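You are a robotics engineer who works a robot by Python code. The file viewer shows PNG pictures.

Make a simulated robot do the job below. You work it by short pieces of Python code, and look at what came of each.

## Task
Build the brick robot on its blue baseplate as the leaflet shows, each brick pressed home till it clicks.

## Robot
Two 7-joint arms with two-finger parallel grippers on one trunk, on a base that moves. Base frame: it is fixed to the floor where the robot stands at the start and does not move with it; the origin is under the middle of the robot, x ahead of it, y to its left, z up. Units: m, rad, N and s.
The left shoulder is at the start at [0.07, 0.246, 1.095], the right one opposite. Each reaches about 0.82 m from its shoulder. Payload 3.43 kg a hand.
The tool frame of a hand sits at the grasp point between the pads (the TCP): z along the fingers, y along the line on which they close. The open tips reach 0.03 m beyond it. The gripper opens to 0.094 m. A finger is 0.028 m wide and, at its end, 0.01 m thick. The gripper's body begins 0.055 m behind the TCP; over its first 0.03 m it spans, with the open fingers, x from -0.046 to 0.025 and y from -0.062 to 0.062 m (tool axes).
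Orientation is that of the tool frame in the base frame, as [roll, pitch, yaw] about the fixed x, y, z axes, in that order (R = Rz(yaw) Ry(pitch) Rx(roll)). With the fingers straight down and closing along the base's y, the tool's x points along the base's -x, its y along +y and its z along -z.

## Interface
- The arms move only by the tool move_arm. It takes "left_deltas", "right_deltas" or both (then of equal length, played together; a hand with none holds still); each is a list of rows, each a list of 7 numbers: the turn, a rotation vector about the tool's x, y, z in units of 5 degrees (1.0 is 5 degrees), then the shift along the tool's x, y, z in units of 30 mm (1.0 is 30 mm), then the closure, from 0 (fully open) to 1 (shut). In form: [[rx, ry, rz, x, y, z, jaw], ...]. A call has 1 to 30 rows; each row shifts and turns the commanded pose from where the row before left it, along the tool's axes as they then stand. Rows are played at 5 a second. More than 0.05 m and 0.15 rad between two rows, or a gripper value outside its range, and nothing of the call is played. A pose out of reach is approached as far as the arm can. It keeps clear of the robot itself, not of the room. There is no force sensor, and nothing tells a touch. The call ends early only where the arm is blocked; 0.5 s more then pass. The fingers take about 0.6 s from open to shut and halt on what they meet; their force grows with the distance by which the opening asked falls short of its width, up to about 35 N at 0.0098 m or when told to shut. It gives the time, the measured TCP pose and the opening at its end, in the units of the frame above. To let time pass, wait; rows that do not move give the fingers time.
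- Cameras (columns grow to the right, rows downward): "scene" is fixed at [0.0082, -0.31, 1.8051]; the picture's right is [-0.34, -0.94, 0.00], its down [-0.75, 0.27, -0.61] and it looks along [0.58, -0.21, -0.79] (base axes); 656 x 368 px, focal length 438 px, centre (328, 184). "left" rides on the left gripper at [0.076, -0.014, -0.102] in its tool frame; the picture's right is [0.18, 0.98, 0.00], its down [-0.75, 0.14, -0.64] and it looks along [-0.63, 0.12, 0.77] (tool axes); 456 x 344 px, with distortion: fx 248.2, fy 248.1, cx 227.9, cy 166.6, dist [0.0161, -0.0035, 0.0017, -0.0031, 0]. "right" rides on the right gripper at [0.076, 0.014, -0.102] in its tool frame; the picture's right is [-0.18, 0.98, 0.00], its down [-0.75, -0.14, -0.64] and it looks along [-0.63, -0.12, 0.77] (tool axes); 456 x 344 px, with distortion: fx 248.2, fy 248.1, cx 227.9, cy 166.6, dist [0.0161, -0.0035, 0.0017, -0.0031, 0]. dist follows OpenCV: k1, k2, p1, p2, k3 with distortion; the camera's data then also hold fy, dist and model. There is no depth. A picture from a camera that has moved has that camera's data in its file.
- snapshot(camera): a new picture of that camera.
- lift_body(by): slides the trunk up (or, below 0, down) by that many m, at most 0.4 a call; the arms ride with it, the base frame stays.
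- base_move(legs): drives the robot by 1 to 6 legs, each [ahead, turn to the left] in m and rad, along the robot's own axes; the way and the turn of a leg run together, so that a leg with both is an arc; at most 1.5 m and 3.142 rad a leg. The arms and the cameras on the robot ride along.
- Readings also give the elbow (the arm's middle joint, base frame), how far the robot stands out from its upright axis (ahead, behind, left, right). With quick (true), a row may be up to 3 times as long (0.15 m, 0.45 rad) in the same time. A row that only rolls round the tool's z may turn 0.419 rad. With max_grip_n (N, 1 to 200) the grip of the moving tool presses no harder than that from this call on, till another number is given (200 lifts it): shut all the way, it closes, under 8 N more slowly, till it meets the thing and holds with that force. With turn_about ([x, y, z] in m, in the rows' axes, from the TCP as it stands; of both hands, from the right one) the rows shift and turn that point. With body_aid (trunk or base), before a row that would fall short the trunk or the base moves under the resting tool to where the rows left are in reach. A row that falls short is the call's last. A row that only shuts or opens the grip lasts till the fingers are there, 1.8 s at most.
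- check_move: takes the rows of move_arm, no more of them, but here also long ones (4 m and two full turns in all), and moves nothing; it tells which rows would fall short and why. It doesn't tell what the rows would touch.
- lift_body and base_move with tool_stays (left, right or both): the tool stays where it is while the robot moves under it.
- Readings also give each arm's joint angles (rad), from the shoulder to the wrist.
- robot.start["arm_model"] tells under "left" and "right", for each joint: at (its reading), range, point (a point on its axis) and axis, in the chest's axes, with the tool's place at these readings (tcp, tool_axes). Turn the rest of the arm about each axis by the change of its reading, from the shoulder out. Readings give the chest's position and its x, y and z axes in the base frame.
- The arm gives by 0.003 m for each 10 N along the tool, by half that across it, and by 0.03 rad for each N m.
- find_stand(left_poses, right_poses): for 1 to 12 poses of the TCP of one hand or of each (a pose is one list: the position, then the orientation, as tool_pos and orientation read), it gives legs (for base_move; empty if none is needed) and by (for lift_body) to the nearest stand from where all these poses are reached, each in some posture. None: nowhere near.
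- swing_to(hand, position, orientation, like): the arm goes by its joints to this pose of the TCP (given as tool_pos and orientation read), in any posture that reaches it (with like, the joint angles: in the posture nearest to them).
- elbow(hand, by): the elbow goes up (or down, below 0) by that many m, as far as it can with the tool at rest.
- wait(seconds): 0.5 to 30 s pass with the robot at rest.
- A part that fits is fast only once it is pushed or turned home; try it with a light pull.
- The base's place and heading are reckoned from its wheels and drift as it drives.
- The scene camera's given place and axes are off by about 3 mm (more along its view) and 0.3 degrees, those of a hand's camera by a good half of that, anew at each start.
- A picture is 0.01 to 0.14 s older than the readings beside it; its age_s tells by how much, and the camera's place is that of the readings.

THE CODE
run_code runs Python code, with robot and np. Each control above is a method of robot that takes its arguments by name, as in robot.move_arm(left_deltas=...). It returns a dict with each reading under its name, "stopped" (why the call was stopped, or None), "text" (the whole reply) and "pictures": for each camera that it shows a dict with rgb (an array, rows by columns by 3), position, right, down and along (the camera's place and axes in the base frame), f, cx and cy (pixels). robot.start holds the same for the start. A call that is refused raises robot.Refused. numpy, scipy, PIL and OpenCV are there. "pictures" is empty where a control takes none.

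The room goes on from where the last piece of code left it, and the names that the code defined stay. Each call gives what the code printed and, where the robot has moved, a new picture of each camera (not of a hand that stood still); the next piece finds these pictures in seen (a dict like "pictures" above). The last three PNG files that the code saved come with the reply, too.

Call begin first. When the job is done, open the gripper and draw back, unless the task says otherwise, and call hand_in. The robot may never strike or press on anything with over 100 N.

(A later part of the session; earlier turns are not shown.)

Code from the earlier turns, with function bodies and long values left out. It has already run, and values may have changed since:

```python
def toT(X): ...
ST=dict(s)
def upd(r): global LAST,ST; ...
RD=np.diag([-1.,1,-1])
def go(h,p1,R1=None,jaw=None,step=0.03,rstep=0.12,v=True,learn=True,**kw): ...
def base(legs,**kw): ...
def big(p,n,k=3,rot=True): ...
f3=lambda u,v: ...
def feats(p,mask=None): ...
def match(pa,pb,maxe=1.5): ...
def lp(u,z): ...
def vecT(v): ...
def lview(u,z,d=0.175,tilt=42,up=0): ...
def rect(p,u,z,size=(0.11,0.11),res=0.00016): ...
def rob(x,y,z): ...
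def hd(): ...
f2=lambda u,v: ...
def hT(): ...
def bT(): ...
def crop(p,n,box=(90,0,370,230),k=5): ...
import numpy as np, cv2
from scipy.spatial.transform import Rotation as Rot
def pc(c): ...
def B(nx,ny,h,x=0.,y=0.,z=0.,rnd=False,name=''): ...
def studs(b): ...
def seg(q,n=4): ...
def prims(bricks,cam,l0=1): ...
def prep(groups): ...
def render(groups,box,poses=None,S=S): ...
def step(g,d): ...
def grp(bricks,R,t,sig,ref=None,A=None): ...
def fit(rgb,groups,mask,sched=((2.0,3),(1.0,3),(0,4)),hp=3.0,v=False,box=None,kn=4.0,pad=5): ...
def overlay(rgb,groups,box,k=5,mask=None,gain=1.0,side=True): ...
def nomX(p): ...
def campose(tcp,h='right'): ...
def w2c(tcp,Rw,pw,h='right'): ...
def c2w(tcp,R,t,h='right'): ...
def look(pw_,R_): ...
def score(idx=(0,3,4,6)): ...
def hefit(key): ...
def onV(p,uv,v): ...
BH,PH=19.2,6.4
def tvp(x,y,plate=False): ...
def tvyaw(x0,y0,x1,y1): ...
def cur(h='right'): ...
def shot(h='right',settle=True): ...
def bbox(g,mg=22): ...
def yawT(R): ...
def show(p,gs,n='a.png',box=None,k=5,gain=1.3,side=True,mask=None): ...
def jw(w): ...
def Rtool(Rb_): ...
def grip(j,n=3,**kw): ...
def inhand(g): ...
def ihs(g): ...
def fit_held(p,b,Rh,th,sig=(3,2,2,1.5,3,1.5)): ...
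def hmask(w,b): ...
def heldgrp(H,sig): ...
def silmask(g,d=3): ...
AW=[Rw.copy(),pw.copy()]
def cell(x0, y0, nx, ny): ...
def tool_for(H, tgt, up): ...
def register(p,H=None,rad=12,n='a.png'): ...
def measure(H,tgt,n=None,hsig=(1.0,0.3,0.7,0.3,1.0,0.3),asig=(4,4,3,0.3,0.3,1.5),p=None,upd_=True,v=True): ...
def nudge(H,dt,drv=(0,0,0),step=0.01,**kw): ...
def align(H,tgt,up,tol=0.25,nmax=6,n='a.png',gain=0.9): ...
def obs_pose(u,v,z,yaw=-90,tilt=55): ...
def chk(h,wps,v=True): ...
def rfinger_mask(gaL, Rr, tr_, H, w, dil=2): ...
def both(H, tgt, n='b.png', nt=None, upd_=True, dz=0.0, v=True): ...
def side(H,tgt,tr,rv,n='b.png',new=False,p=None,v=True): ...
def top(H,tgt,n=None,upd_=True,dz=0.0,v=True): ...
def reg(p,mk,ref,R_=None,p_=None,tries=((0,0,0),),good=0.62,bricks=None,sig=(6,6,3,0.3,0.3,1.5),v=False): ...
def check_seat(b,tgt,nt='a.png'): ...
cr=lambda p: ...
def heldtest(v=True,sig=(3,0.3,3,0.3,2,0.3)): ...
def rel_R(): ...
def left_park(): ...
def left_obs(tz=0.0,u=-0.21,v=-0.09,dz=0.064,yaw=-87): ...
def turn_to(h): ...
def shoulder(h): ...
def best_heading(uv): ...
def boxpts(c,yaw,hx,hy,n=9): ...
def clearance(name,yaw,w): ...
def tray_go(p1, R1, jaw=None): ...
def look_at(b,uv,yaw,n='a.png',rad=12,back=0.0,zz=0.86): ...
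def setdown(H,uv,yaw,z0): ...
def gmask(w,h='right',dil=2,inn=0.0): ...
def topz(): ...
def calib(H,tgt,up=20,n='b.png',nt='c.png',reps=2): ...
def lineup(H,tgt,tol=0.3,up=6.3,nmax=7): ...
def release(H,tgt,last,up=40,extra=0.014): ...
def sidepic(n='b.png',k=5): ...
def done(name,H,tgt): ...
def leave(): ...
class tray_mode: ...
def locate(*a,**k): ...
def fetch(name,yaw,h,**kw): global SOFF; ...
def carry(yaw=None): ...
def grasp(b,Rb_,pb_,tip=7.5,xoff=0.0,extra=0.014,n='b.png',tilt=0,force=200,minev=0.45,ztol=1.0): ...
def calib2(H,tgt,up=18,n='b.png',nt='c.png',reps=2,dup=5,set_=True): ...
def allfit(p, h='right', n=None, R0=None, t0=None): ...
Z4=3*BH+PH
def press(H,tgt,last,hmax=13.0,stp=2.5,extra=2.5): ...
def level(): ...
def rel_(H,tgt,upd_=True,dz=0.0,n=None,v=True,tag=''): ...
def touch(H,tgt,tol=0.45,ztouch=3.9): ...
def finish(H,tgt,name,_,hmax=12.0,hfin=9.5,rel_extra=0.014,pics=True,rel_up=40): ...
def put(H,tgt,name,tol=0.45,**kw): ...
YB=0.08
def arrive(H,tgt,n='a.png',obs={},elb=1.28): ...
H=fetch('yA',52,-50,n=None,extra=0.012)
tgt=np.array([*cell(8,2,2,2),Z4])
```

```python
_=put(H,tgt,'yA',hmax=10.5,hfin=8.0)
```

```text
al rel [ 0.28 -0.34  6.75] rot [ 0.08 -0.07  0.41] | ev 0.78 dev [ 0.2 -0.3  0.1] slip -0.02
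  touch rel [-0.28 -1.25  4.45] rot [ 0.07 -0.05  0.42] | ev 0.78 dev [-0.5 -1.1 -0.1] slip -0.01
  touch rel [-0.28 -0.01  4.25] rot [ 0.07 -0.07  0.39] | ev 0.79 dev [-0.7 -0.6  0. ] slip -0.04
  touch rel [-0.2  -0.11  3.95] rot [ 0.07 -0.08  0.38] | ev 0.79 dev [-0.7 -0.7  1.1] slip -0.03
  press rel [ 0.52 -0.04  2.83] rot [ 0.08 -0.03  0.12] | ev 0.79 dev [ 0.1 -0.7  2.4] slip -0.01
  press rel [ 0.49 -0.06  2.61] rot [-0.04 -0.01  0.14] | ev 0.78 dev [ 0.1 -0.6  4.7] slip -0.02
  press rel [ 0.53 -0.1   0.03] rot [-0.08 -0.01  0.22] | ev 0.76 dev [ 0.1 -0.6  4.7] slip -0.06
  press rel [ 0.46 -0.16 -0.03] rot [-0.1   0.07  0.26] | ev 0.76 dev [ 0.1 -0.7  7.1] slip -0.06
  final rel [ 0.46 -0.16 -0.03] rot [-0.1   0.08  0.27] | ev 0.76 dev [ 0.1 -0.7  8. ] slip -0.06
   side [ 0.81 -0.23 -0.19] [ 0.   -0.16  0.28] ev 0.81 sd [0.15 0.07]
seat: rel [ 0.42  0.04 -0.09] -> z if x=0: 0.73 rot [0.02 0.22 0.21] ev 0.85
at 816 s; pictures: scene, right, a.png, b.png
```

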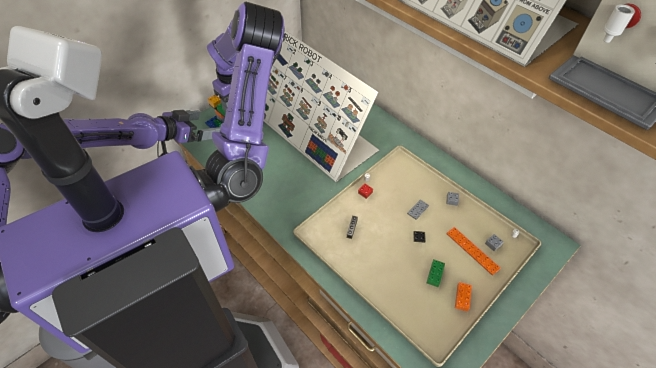

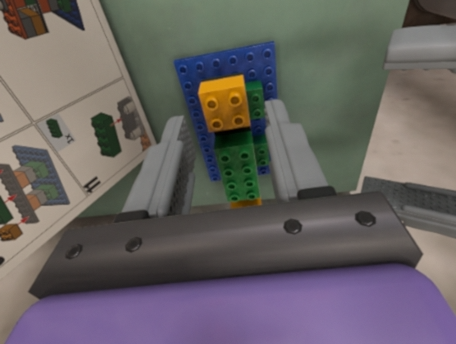

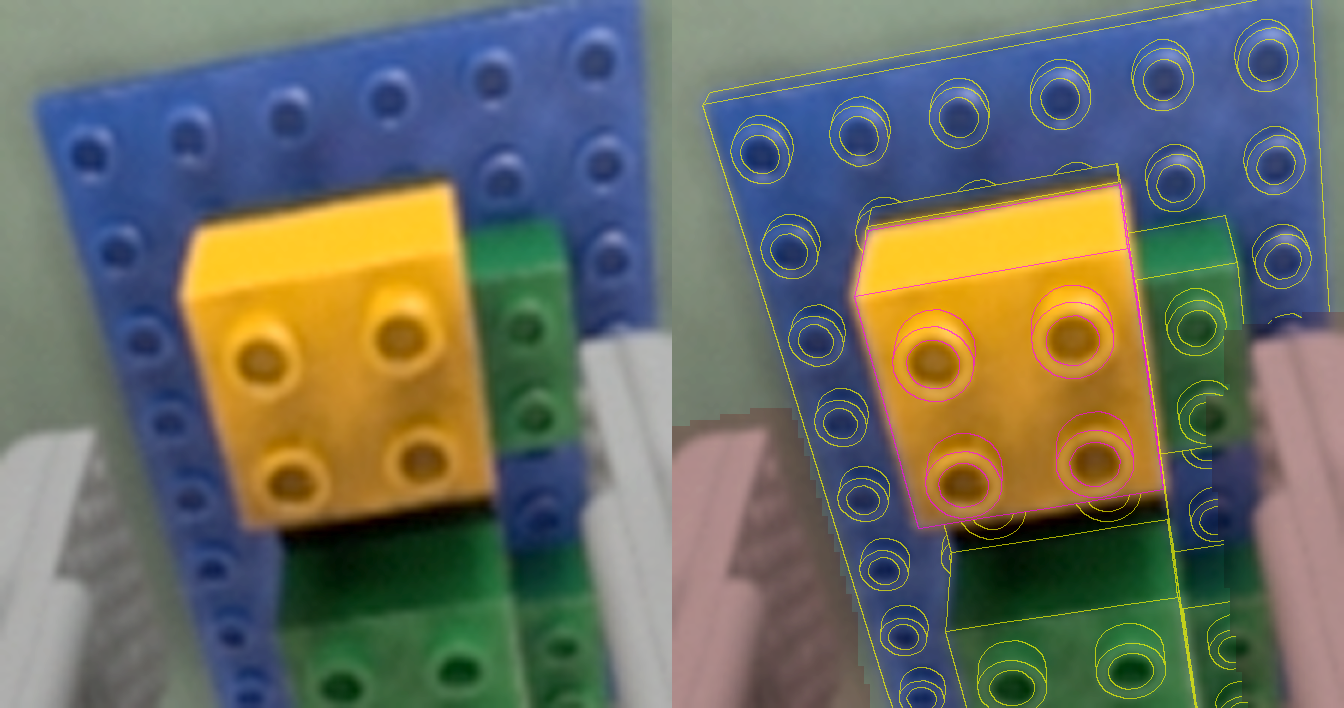

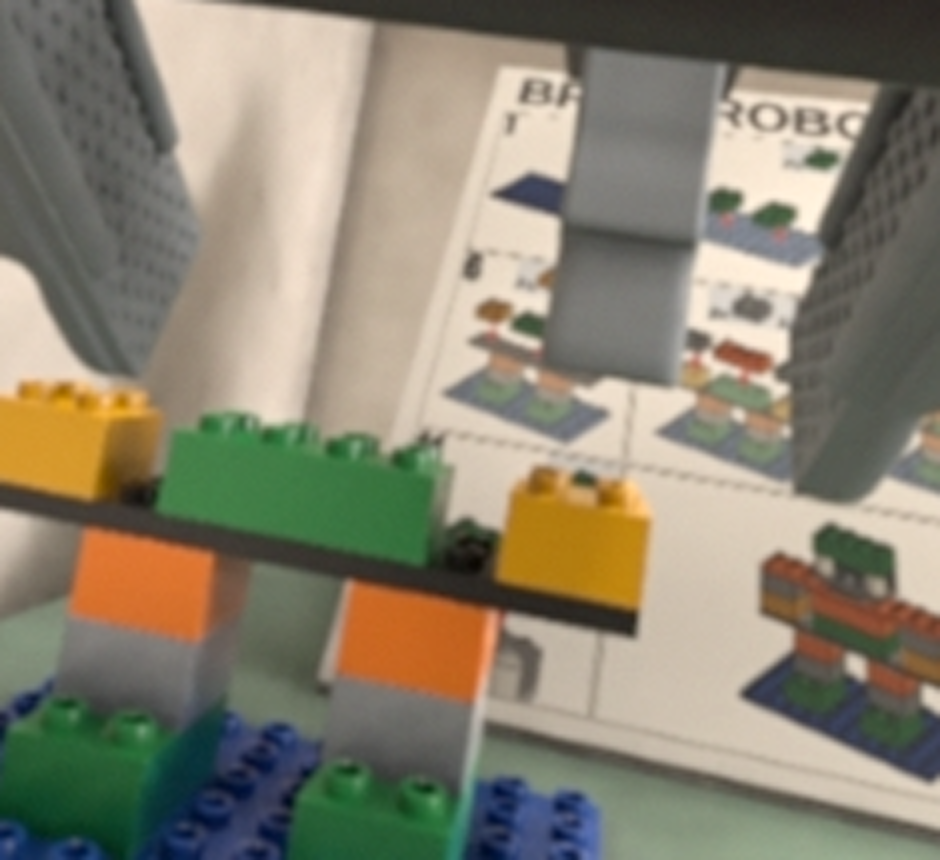

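```python
Z5=Z4+BH
leave();H=fetch('o24',-59,-68,n=None,extra=0.012)
tgt=np.array([0,0,Z5]);arrive(H,tgt,n=None,obs=dict(dz=0.035,u=-0.2));calib2(H,tgt);H['t'][1]+=YB
```

```text
left T [-0.206 -0.236  1.   ] err [ 3.1 -0.5 -1.6] [-0.07  0.18  0.14] elbow [-0.27 -0.72  1.18] q [ 2.03  0.78  1.11  2.17 -0.98 -0.3  -0.27]
base [-0.615 -0.343] hd -66.7
right T [-1.061  0.2    0.86 ] err [-1.5  0.4  1.5] [-0.08  0.05  0.04] elbow [-1.09 -0.13  1.  ] q [2.4  2.05 0.95 1.72 0.47 2.19 1.99]
seen [-1.0605  0.2006  0.7646] yaw -60.6 ev 0.89 shift [0.0008 0.0005]
before grip [-0.36  0.72 38.  ] [-0.79 -0.58 -0.2 ] ev 0.69 T [-1.0602  0.1994  0.7656]
held [-0.22  0.29 37.63] [ 0.01 -0.18  0.2 ] ev 0.75 w 0.0302
right T [-0.821  0.138  1.   ] err [-2.7 -1.6  1.7] [ 0.3   0.08 -0.27] elbow [-1.08 -0.05  1.08] q [2.65 1.66 0.84 2.21 0.8  2.43 2.67]
base [-0.619 -0.344] hd -8.3
right T [-0.205  0.147  0.944] err [2.1 1.5 1. ] [0.14 0.09 0.03] elbow [-0.51  0.13  1.27] q [2.74 0.8  0.05 1.73 1.92 1.3  2.78]
reg shift [-0.6  4.4  0.1] T [-0.173  0.142  0.769] yaw 1.37 ev 0.86
left T [-0.176  0.027  0.902] err [ 2.  -0.3 -5.2] [-0.07 -0.09 -0.02] elbow [-0.25 -0.45  1.09] q [ 1.6  -0.2   1.21  1.13 -1.02 -0.25 -0.27]
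 rel [-2.61  0.2  18.94] rot [-0.01 -0.23 -0.18] | ev 0.84 dev [-2.6  0.2  0.9] slip 0
calib2: top inhand [-0.35  0.34 37.89] [0.2  0.1  0.06] ev 0.85 | top [-2.49  0.24 18.68] [-0.2   0.06 -0.04] side [-1.82  0.21 19.5 ] -0.04 ev 0.79 -> inhand [-1.02  0.44 37.07] [0.2  0.01 0.06]
 rel [-0.98  0.01 14.2 ] rot [-0.01 -0.2  -0.19] | ev 0.83 dev [-0.2  0.1  0.3] slip 0
calib2: top inhand [-0.32  0.34 37.84] [0.21 0.12 0.06] ev 0.84 | top [-0.88  0.05 13.99] [-0.22  0.1  -0.05] side [ 0.03  0.08 14.99] 0.53 ev 0.8 -> inhand [-1.24  0.46 36.83] [0.21 0.54 0.06]
at 857 s; pictures: scene, right, left, a.png, b.png, c.png
```

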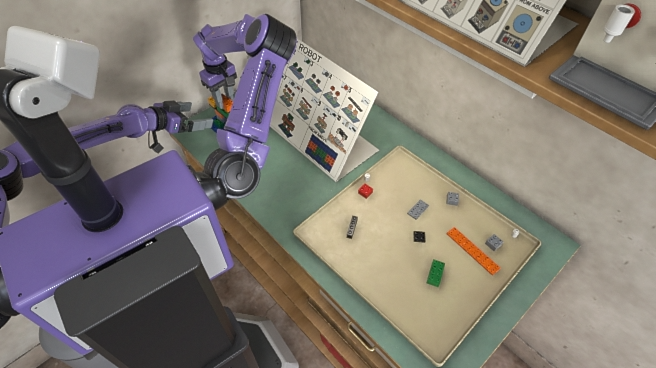

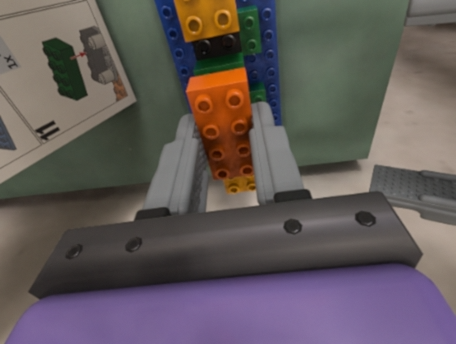

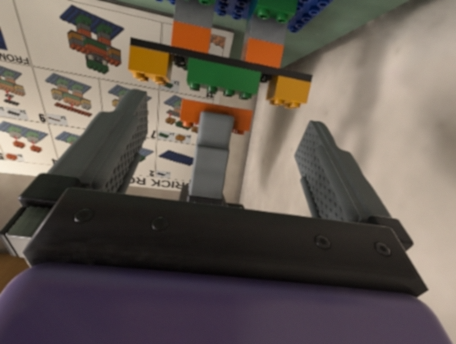

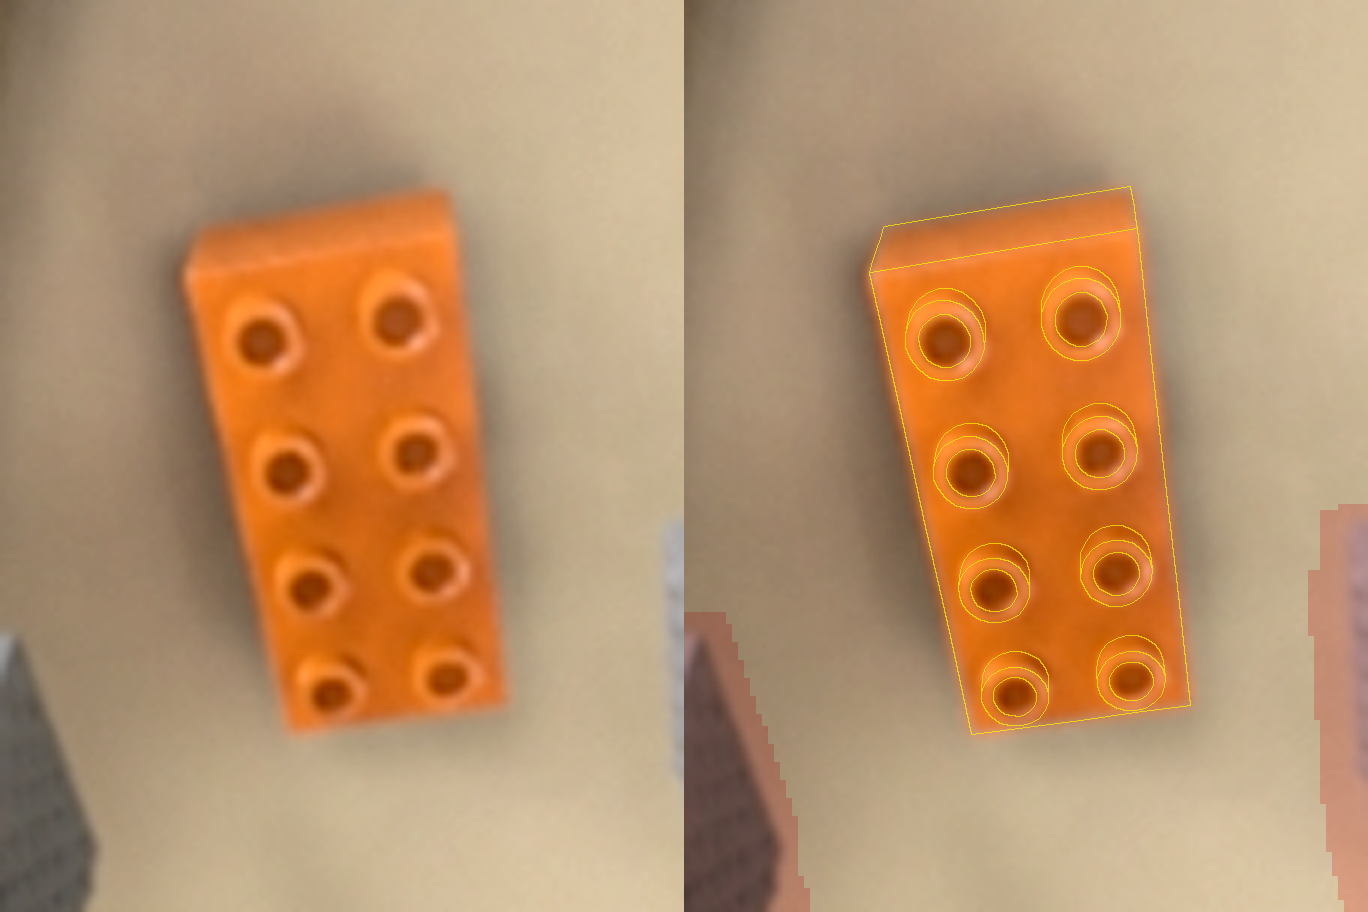

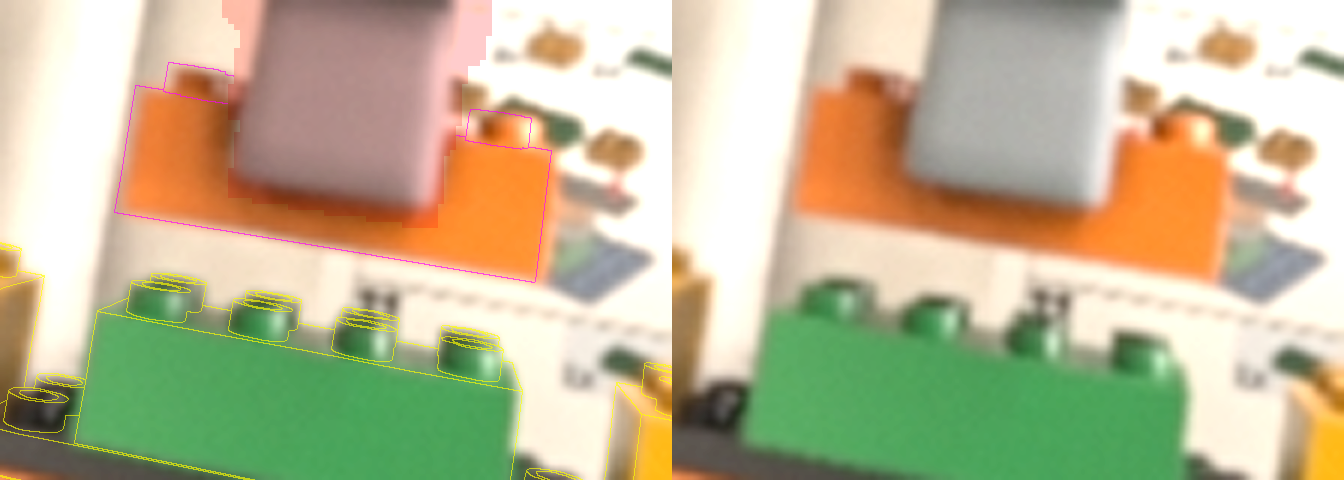

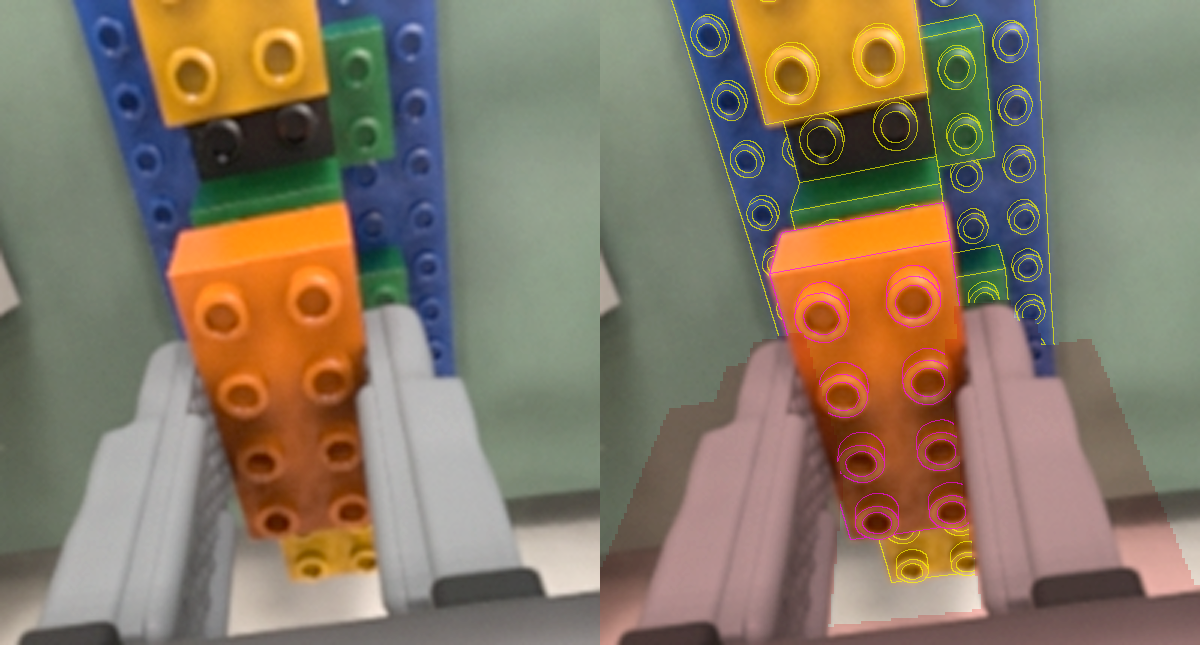

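```python
import inspect
print(H['top']['t'], Rot.from_matrix(H['R']@RD.T).as_rotvec(degrees=True), Rot.from_matrix(H['top']['R']@RD.T).as_rotvec(degrees=True))
H['t']=np.array([0.0,0.5,37.0])
rv_=Rot.from_matrix(H['R']@RD.T).as_rotvec(degrees=True); rv_[1]=0.1
H['R']=Rot.from_rotvec(np.radians(rv_)).as_matrix()@RD
_=put(H,tgt,'o24',hmax=16,hfin=13); print(_ is True)
```

```text
[-0.3336  0.3388 37.8618] [0.2074 0.2747 0.0589] [0.2074 0.1112 0.0589]
  al rel [-0.08 -1.34  6.86] rot [-0.23  0.04 -0.02] | ev 0.83 dev [-0.  -1.3  0.1] slip -0.0
  al rel [-0.08 -0.01  6.65] rot [-0.23  0.03  0.01] | ev 0.83 dev [-0.1  0.3  0.2] slip 0.01
  touch rel [-0.57  0.37  4.46] rot [-0.21  0.02 -0.04] | ev 0.83 dev [-0.5  0.4 -0.1] slip 0.0
  touch rel [0.2  0.92 4.38] rot [-0.26  0.02 -0.02] | ev 0.84 dev [-0.1  1.2  0.2] slip 0.01
  touch rel [ 0.1  -0.07  3.85] rot [-0.18  0.04 -0.12] | ev 0.83 dev [-0.   0.7  0.1] slip 0.01
  touch rel [ 0.12 -0.06  3.6 ] rot [-0.22 -0.01 -0.09] | ev 0.83 dev [-0.   0.7  0.8] slip 0.0
  press rel [ 0.11 -0.08  3.43] rot [-0.26 -0.04 -0.13] | ev 0.83 dev [-0.   0.7  3.1] slip 0.0
  press rel [ 0.11 -0.09  3.19] rot [-0.3  -0.1  -0.14] | ev 0.82 dev [-0.1  0.7  5.4] slip -0.0
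  press rel [ 0.1  -0.03  3.08] rot [-0.44 -0.12 -0.13] | ev 0.82 dev [-0.1  0.9  7.8] slip 0.0
  press rel [ 0.08 -0.03  2.89] rot [-0.55 -0.18 -0.15] | ev 0.83 dev [-0.2  0.9 10.1] slip -0.01
  press rel [ 0.13 -0.07  0.11] rot [-0.29 -0.16 -0.12] | ev 0.82 dev [-0.1  0.8  9.8] slip -0.03
  press rel [ 0.13 -0.07  0.06] rot [-0.28 -0.21 -0.13] | ev 0.82 dev [-0.1  0.8 12.2] slip -0.04
   side [ 0.52 -0.12  0.07] [-0.25 -0.54 -0.04] ev 0.82 sd [0.12 0.07]
seat: rel [ 0.02 -0.04 -0.56] -> z if x=0: -0.51 rot [ 0.01 -0.14  0.26] ev 0.86
True
at 874 s; pictures: scene, right, a.png, b.png
```

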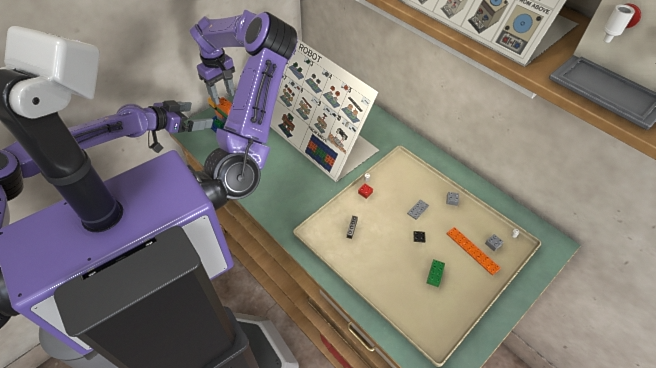

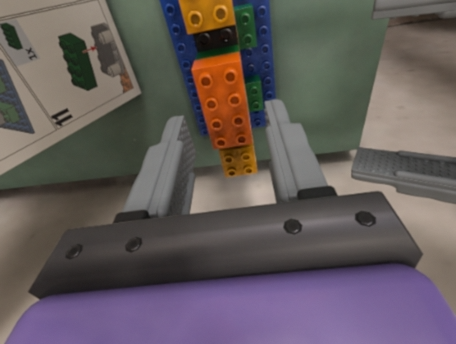

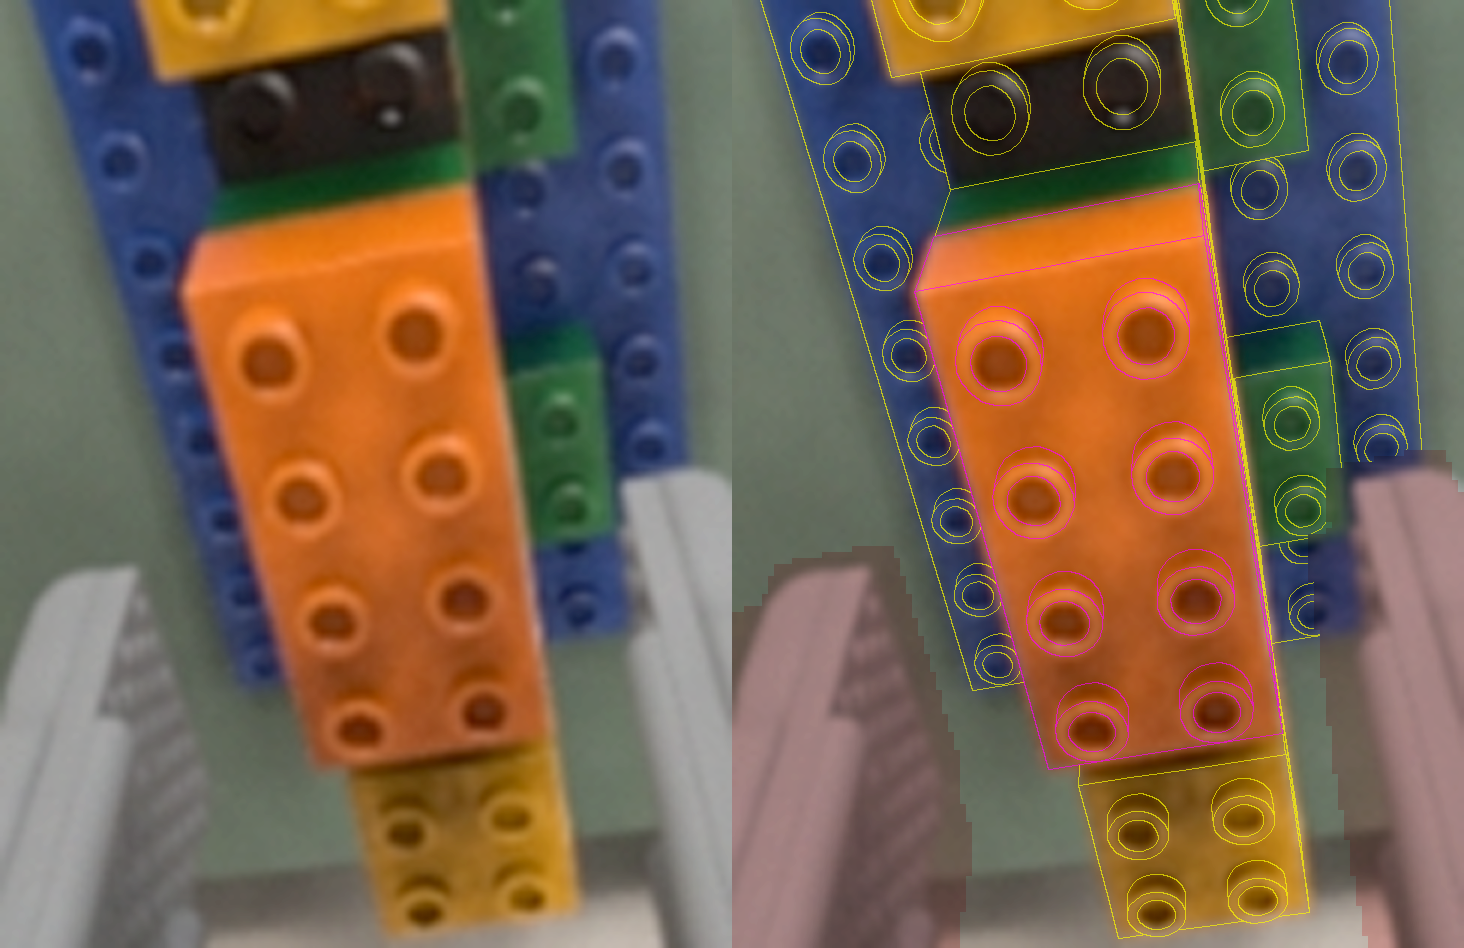

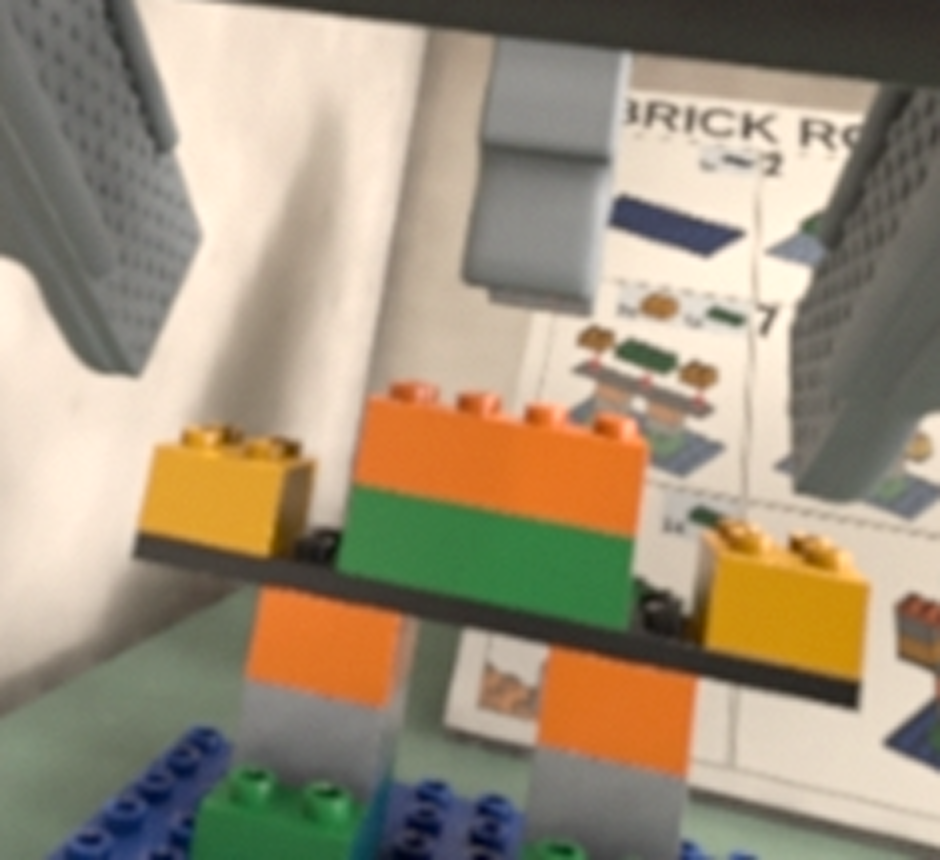

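```python
leave();print(clearance('grA',124,0.044),clearance('grA',34,0.044))
H=fetch('grA',124,-45,n='b.png',extra=0.012,tip=7.5)
```

```text
left T [-0.203 -0.253  1.   ] err [-0.  -1.2 -1. ] [-0.13  0.02  0.06] elbow [-0.28 -0.73  1.18] q [ 2.02  0.8   1.13  2.19 -1.02 -0.31 -0.24]
(np.float64(6.0), 'rim') (np.float64(0.6), 'rim')
base [-0.617 -0.343] hd -44.4
right T [-0.864  0.429  0.86 ] err [0.  1.8 0.6] [ 0.14  0.05 -0.24] elbow [-0.93  0.1   1.08] q [ 1.97  1.63  1.07  1.13  1.04  1.77 -0.84]
seen [-0.861   0.4318  0.7663] yaw 124.6 ev 0.82 shift [0.0029 0.0024]
before grip [-0.92  0.21 37.  ] [0.11 0.06 0.51] ev 0.65 T [-0.8595  0.4291  0.7663]
held [-1.3   0.33 37.09] [0.17 0.27 0.15] ev 0.78 w 0.0304
at 899 s; pictures: scene, right, left, a.png, b.png
```

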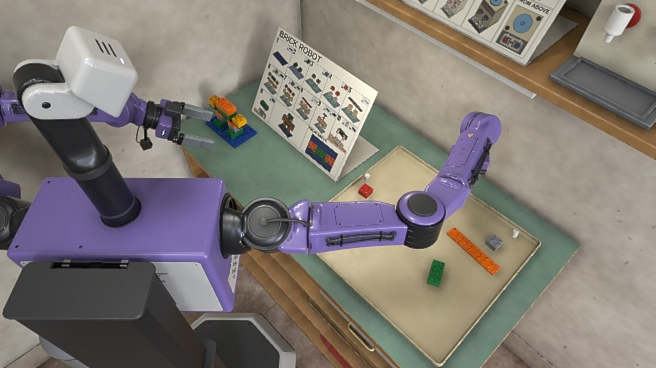

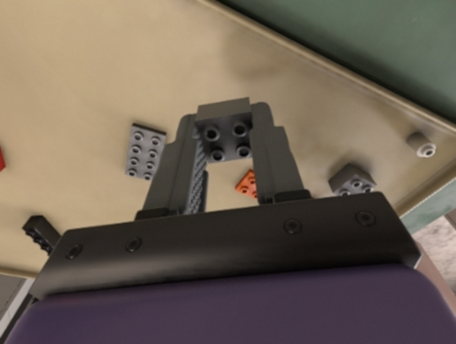

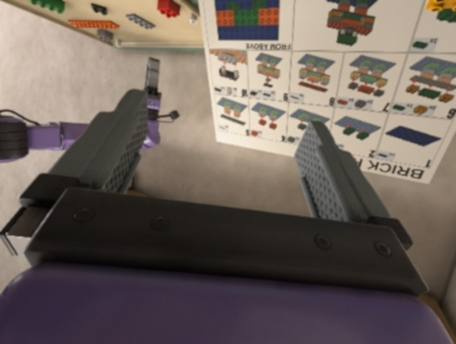

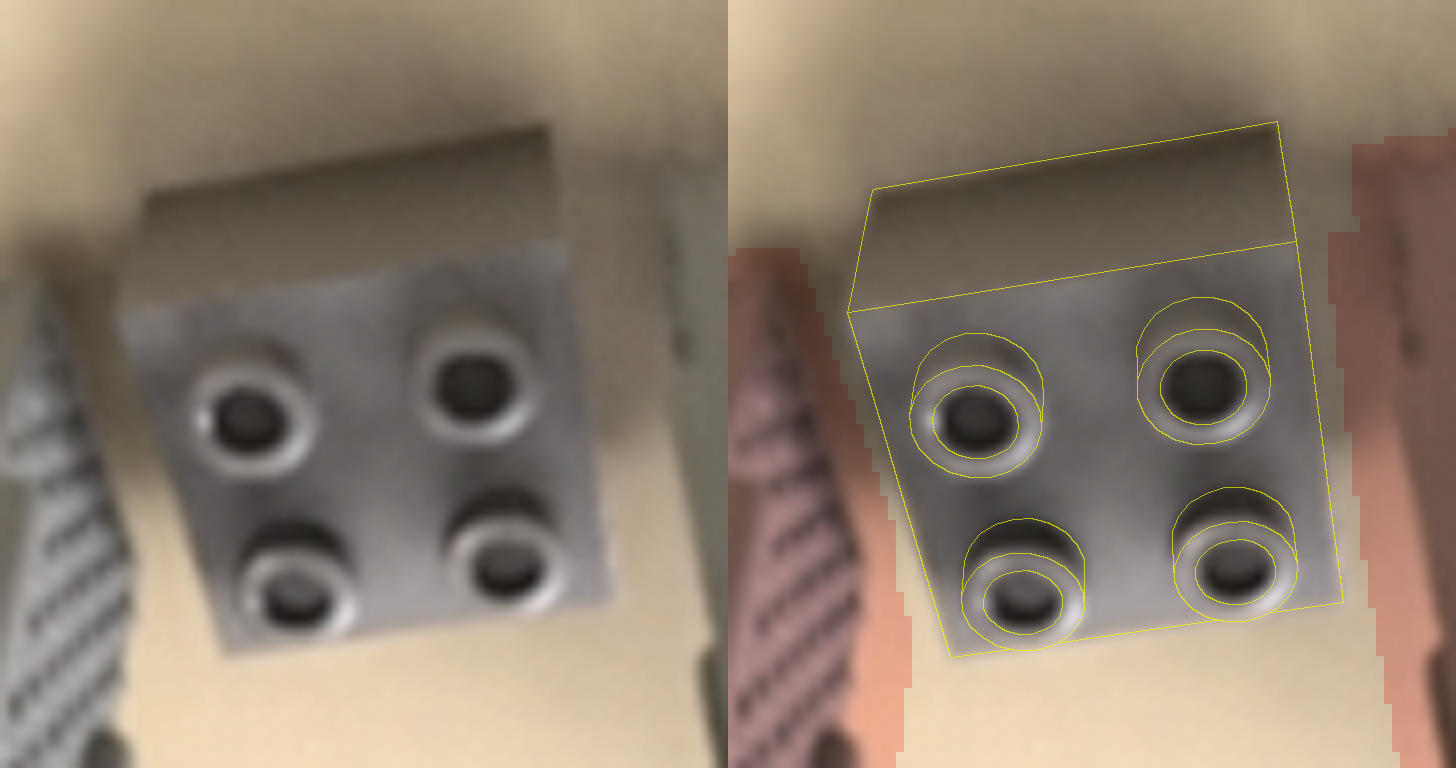

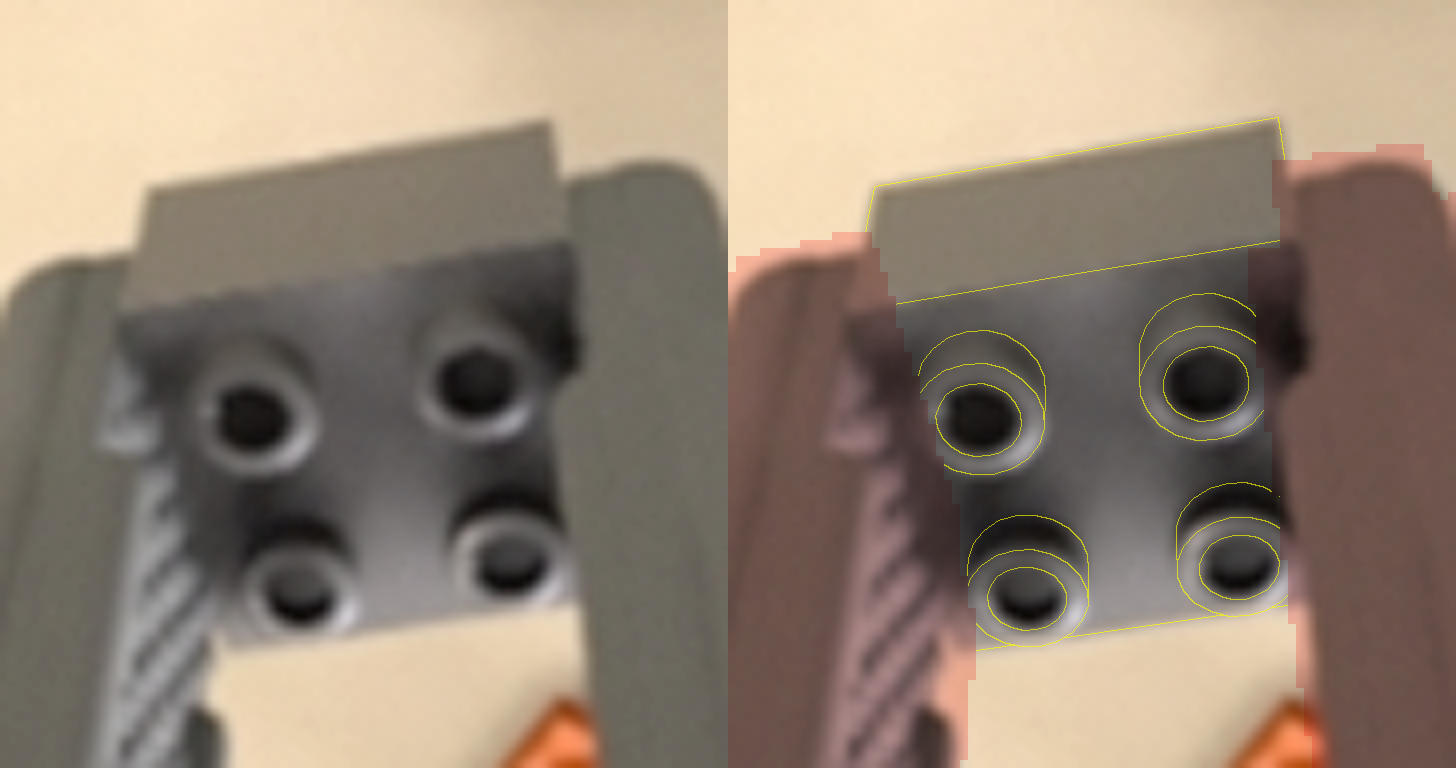

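```python
tgt=np.array([64.,0,83.2])
arrive(H,tgt,n='a.png',obs=dict(dz=0.045,u=-0.175))
go('right',*tool_for(H,tgt,45),v=False)
calib(H,tgt)
```

```text
right T [-0.626  0.18   1.   ] err [-0.3  0.2  0.4] [0.17 0.09 0.19] elbow [-0.93  0.1   1.08] q [2.57 1.66 0.91 2.22 0.8  2.42 2.67]
base [-0.619 -0.34 ] hd -8.8
right T [-0.189  0.145  0.962] err [ 1.7  1.9 -1.5] [ 0.02  0.05 -0.18] elbow [-0.5   0.12  1.27] q [2.69 0.76 0.12 1.66 1.94 1.35 2.74]
reg shift [-5.4 -1.7  1.3] T [-0.174  0.143  0.769] yaw 1.37 ev 0.89
left T [-0.152  0.027  0.912] err [ 1.1 -0.1  1.2] [ 0.06  0.15 -0.27] elbow [-0.25 -0.45  1.08] q [ 1.56 -0.19  1.3   1.06 -0.97 -0.36 -0.34]
 rel [-1.14 -0.83 19.76] rot [0.17 0.06 0.1 ] | ev 0.88 dev [-1.1 -0.9 -0.2] slip 0
calib: inhand [-1.42  0.34 37.35] [0.17 0.42 0.19] ev 0.76 | top [-1.01 -0.82 19.5 ] [0.17 0.21 0.05] side [-1.1  -0.73 20.73] 0.34 ev 0.88 lam -0.92 res [0.49 0.31]
 rel [-0.23  1.15 15.4 ] rot [0.18 0.06 0.1 ] | ev 0.88 dev [-0.6  1.3  1.1] slip 0
calib: inhand [-1.96  0.27 38.02] [0.18 0.23 0.06] ev 0.73 | top [ 0.43  1.1  14.48] [0.17 0.02 0.19] side [ 0.1   1.07 16.17] 0.07 ev 0.88 lam -1.36 res [0.52 0.32]
in-hand [-1.12  0.41 36.77]
at 919 s; pictures: scene, right, left, a.png, b.png, c.png
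```

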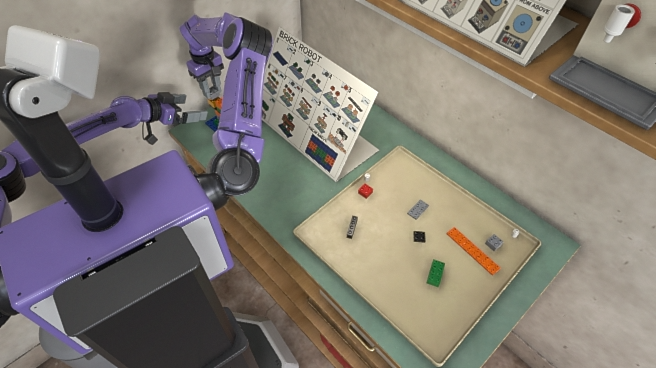

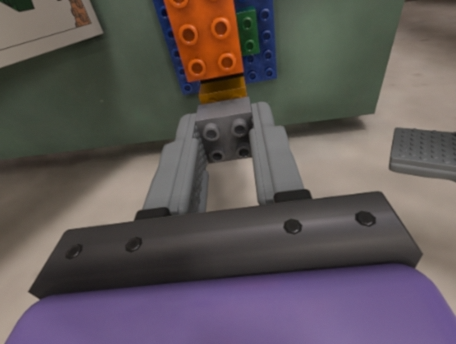

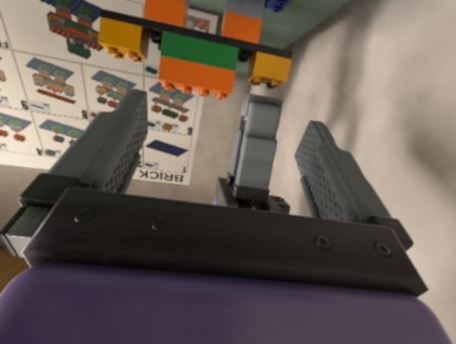

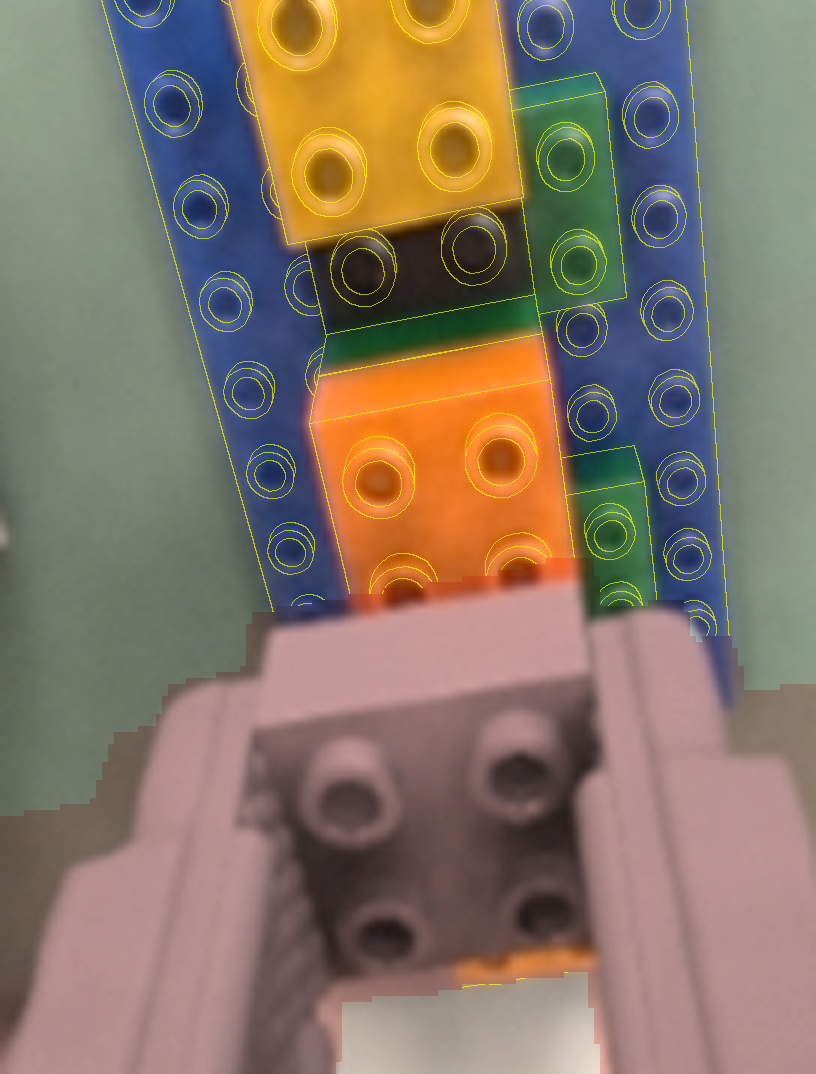

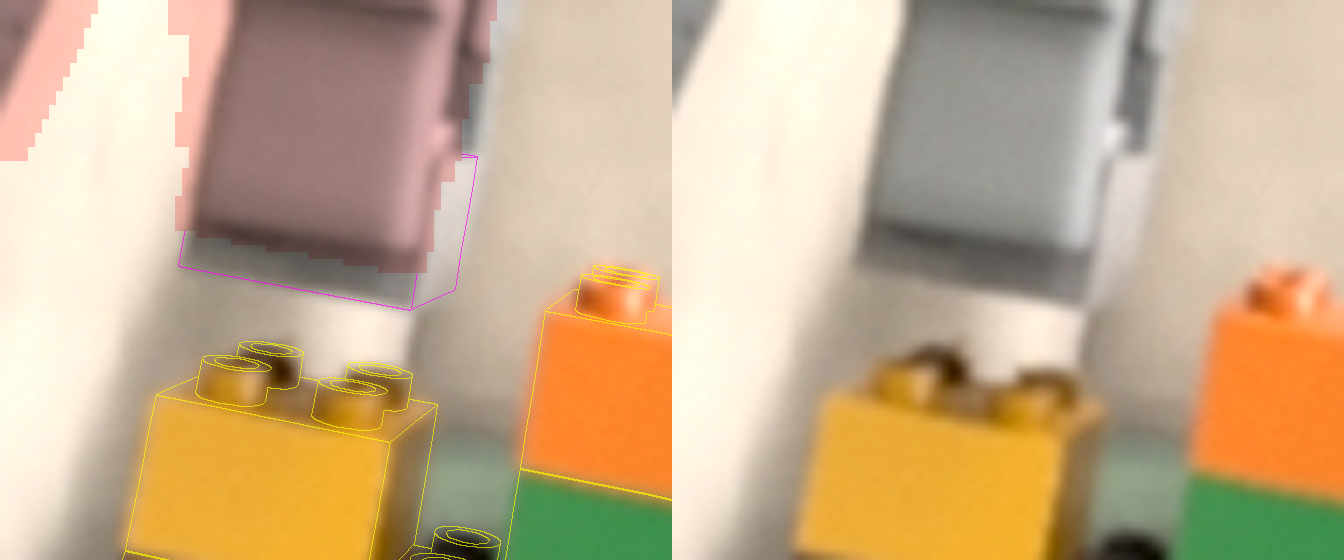

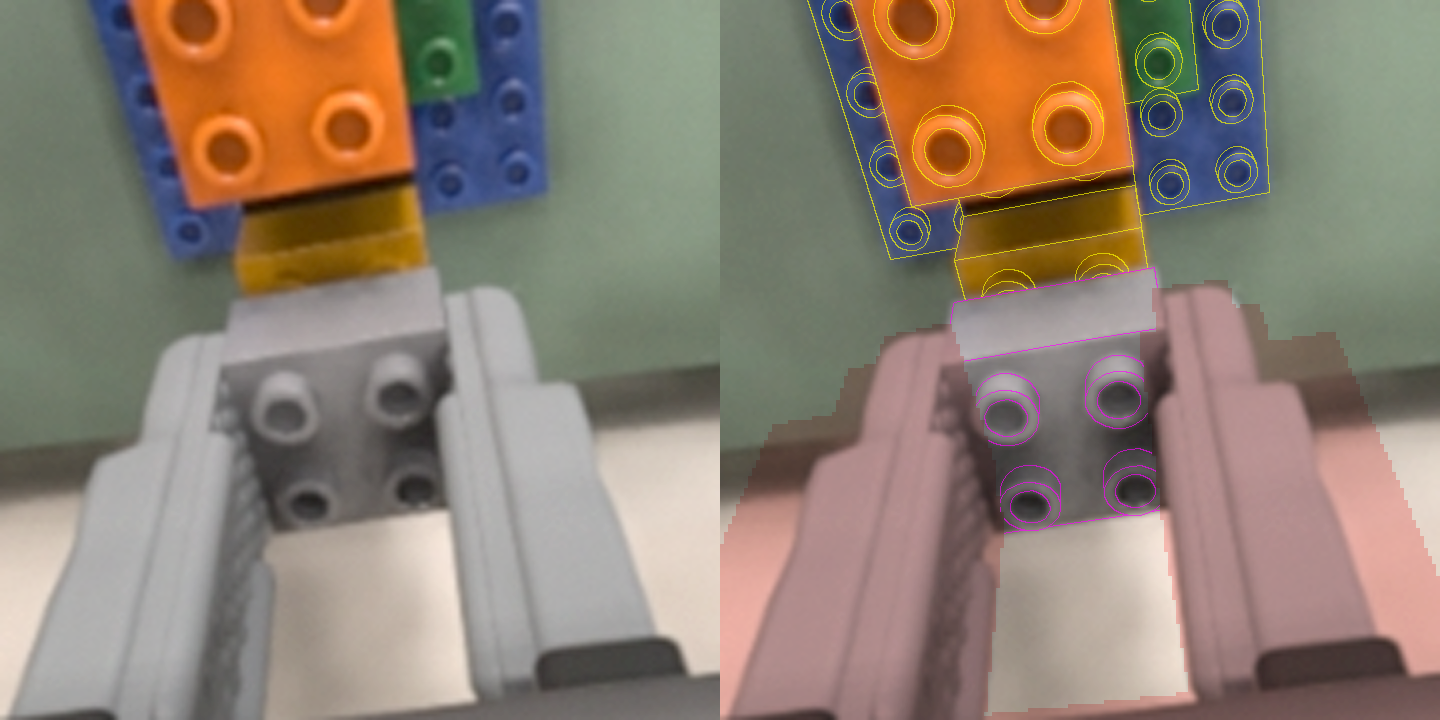

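```python
H['t'][1]+=YB
_=put(H,tgt,'grA',hmax=10.5,hfin=8.0); print(_ is True)
```

```text
al rel [-1.07  0.08  7.8 ] rot [0.18 0.12 0.04] | ev 0.89 dev [-1.1  0.   1. ] slip -0.01
  al rel [0.47 0.03 6.4 ] rot [0.17 0.14 0.16] | ev 0.88 dev [ 0.7  0.  -0.3] slip -0.03
  touch rel [ 0.08 -0.22  3.47] rot [0.17 0.16 0.15] | ev 0.89 dev [-0.1 -0.2 -1.1] slip -0.18
  press rel [ 0.14 -0.15  2.86] rot [0.13 0.04 0.15] | ev 0.88 dev [-0.1 -0.1  0.8] slip -0.2
  press rel [ 0.25 -0.12  2.38] rot [-0.02 -0.09  0.1 ] | ev 0.88 dev [-0.  -0.   2.8] slip -0.25
  press rel [ 0.28 -0.15  1.93] rot [-0.05 -0.14  0.02] | ev 0.87 dev [-0.  -0.   4.8] slip -0.26
  press rel [ 0.25 -0.16  0.05] rot [-0.03 -0.17  0.  ] | ev 0.88 dev [-0.1 -0.   5.4] slip -0.39
  press rel [ 0.2  -0.13 -0.42] rot [-0.09 -0.1   0.03] | ev 0.88 dev [-0.1  0.   7.5] slip -0.37
   side [-0.78  0.11 -0.52] [-0.12  0.39  0.03] ev 0.89 sd [0.2  0.08]
seat: rel [ 0.05 -0.16 -1.13] -> z if x=0: -1.02 rot [-0.01 -0.02  0.12] ev 0.89
True
at 932 s; pictures: scene, right, a.png, b.png
```

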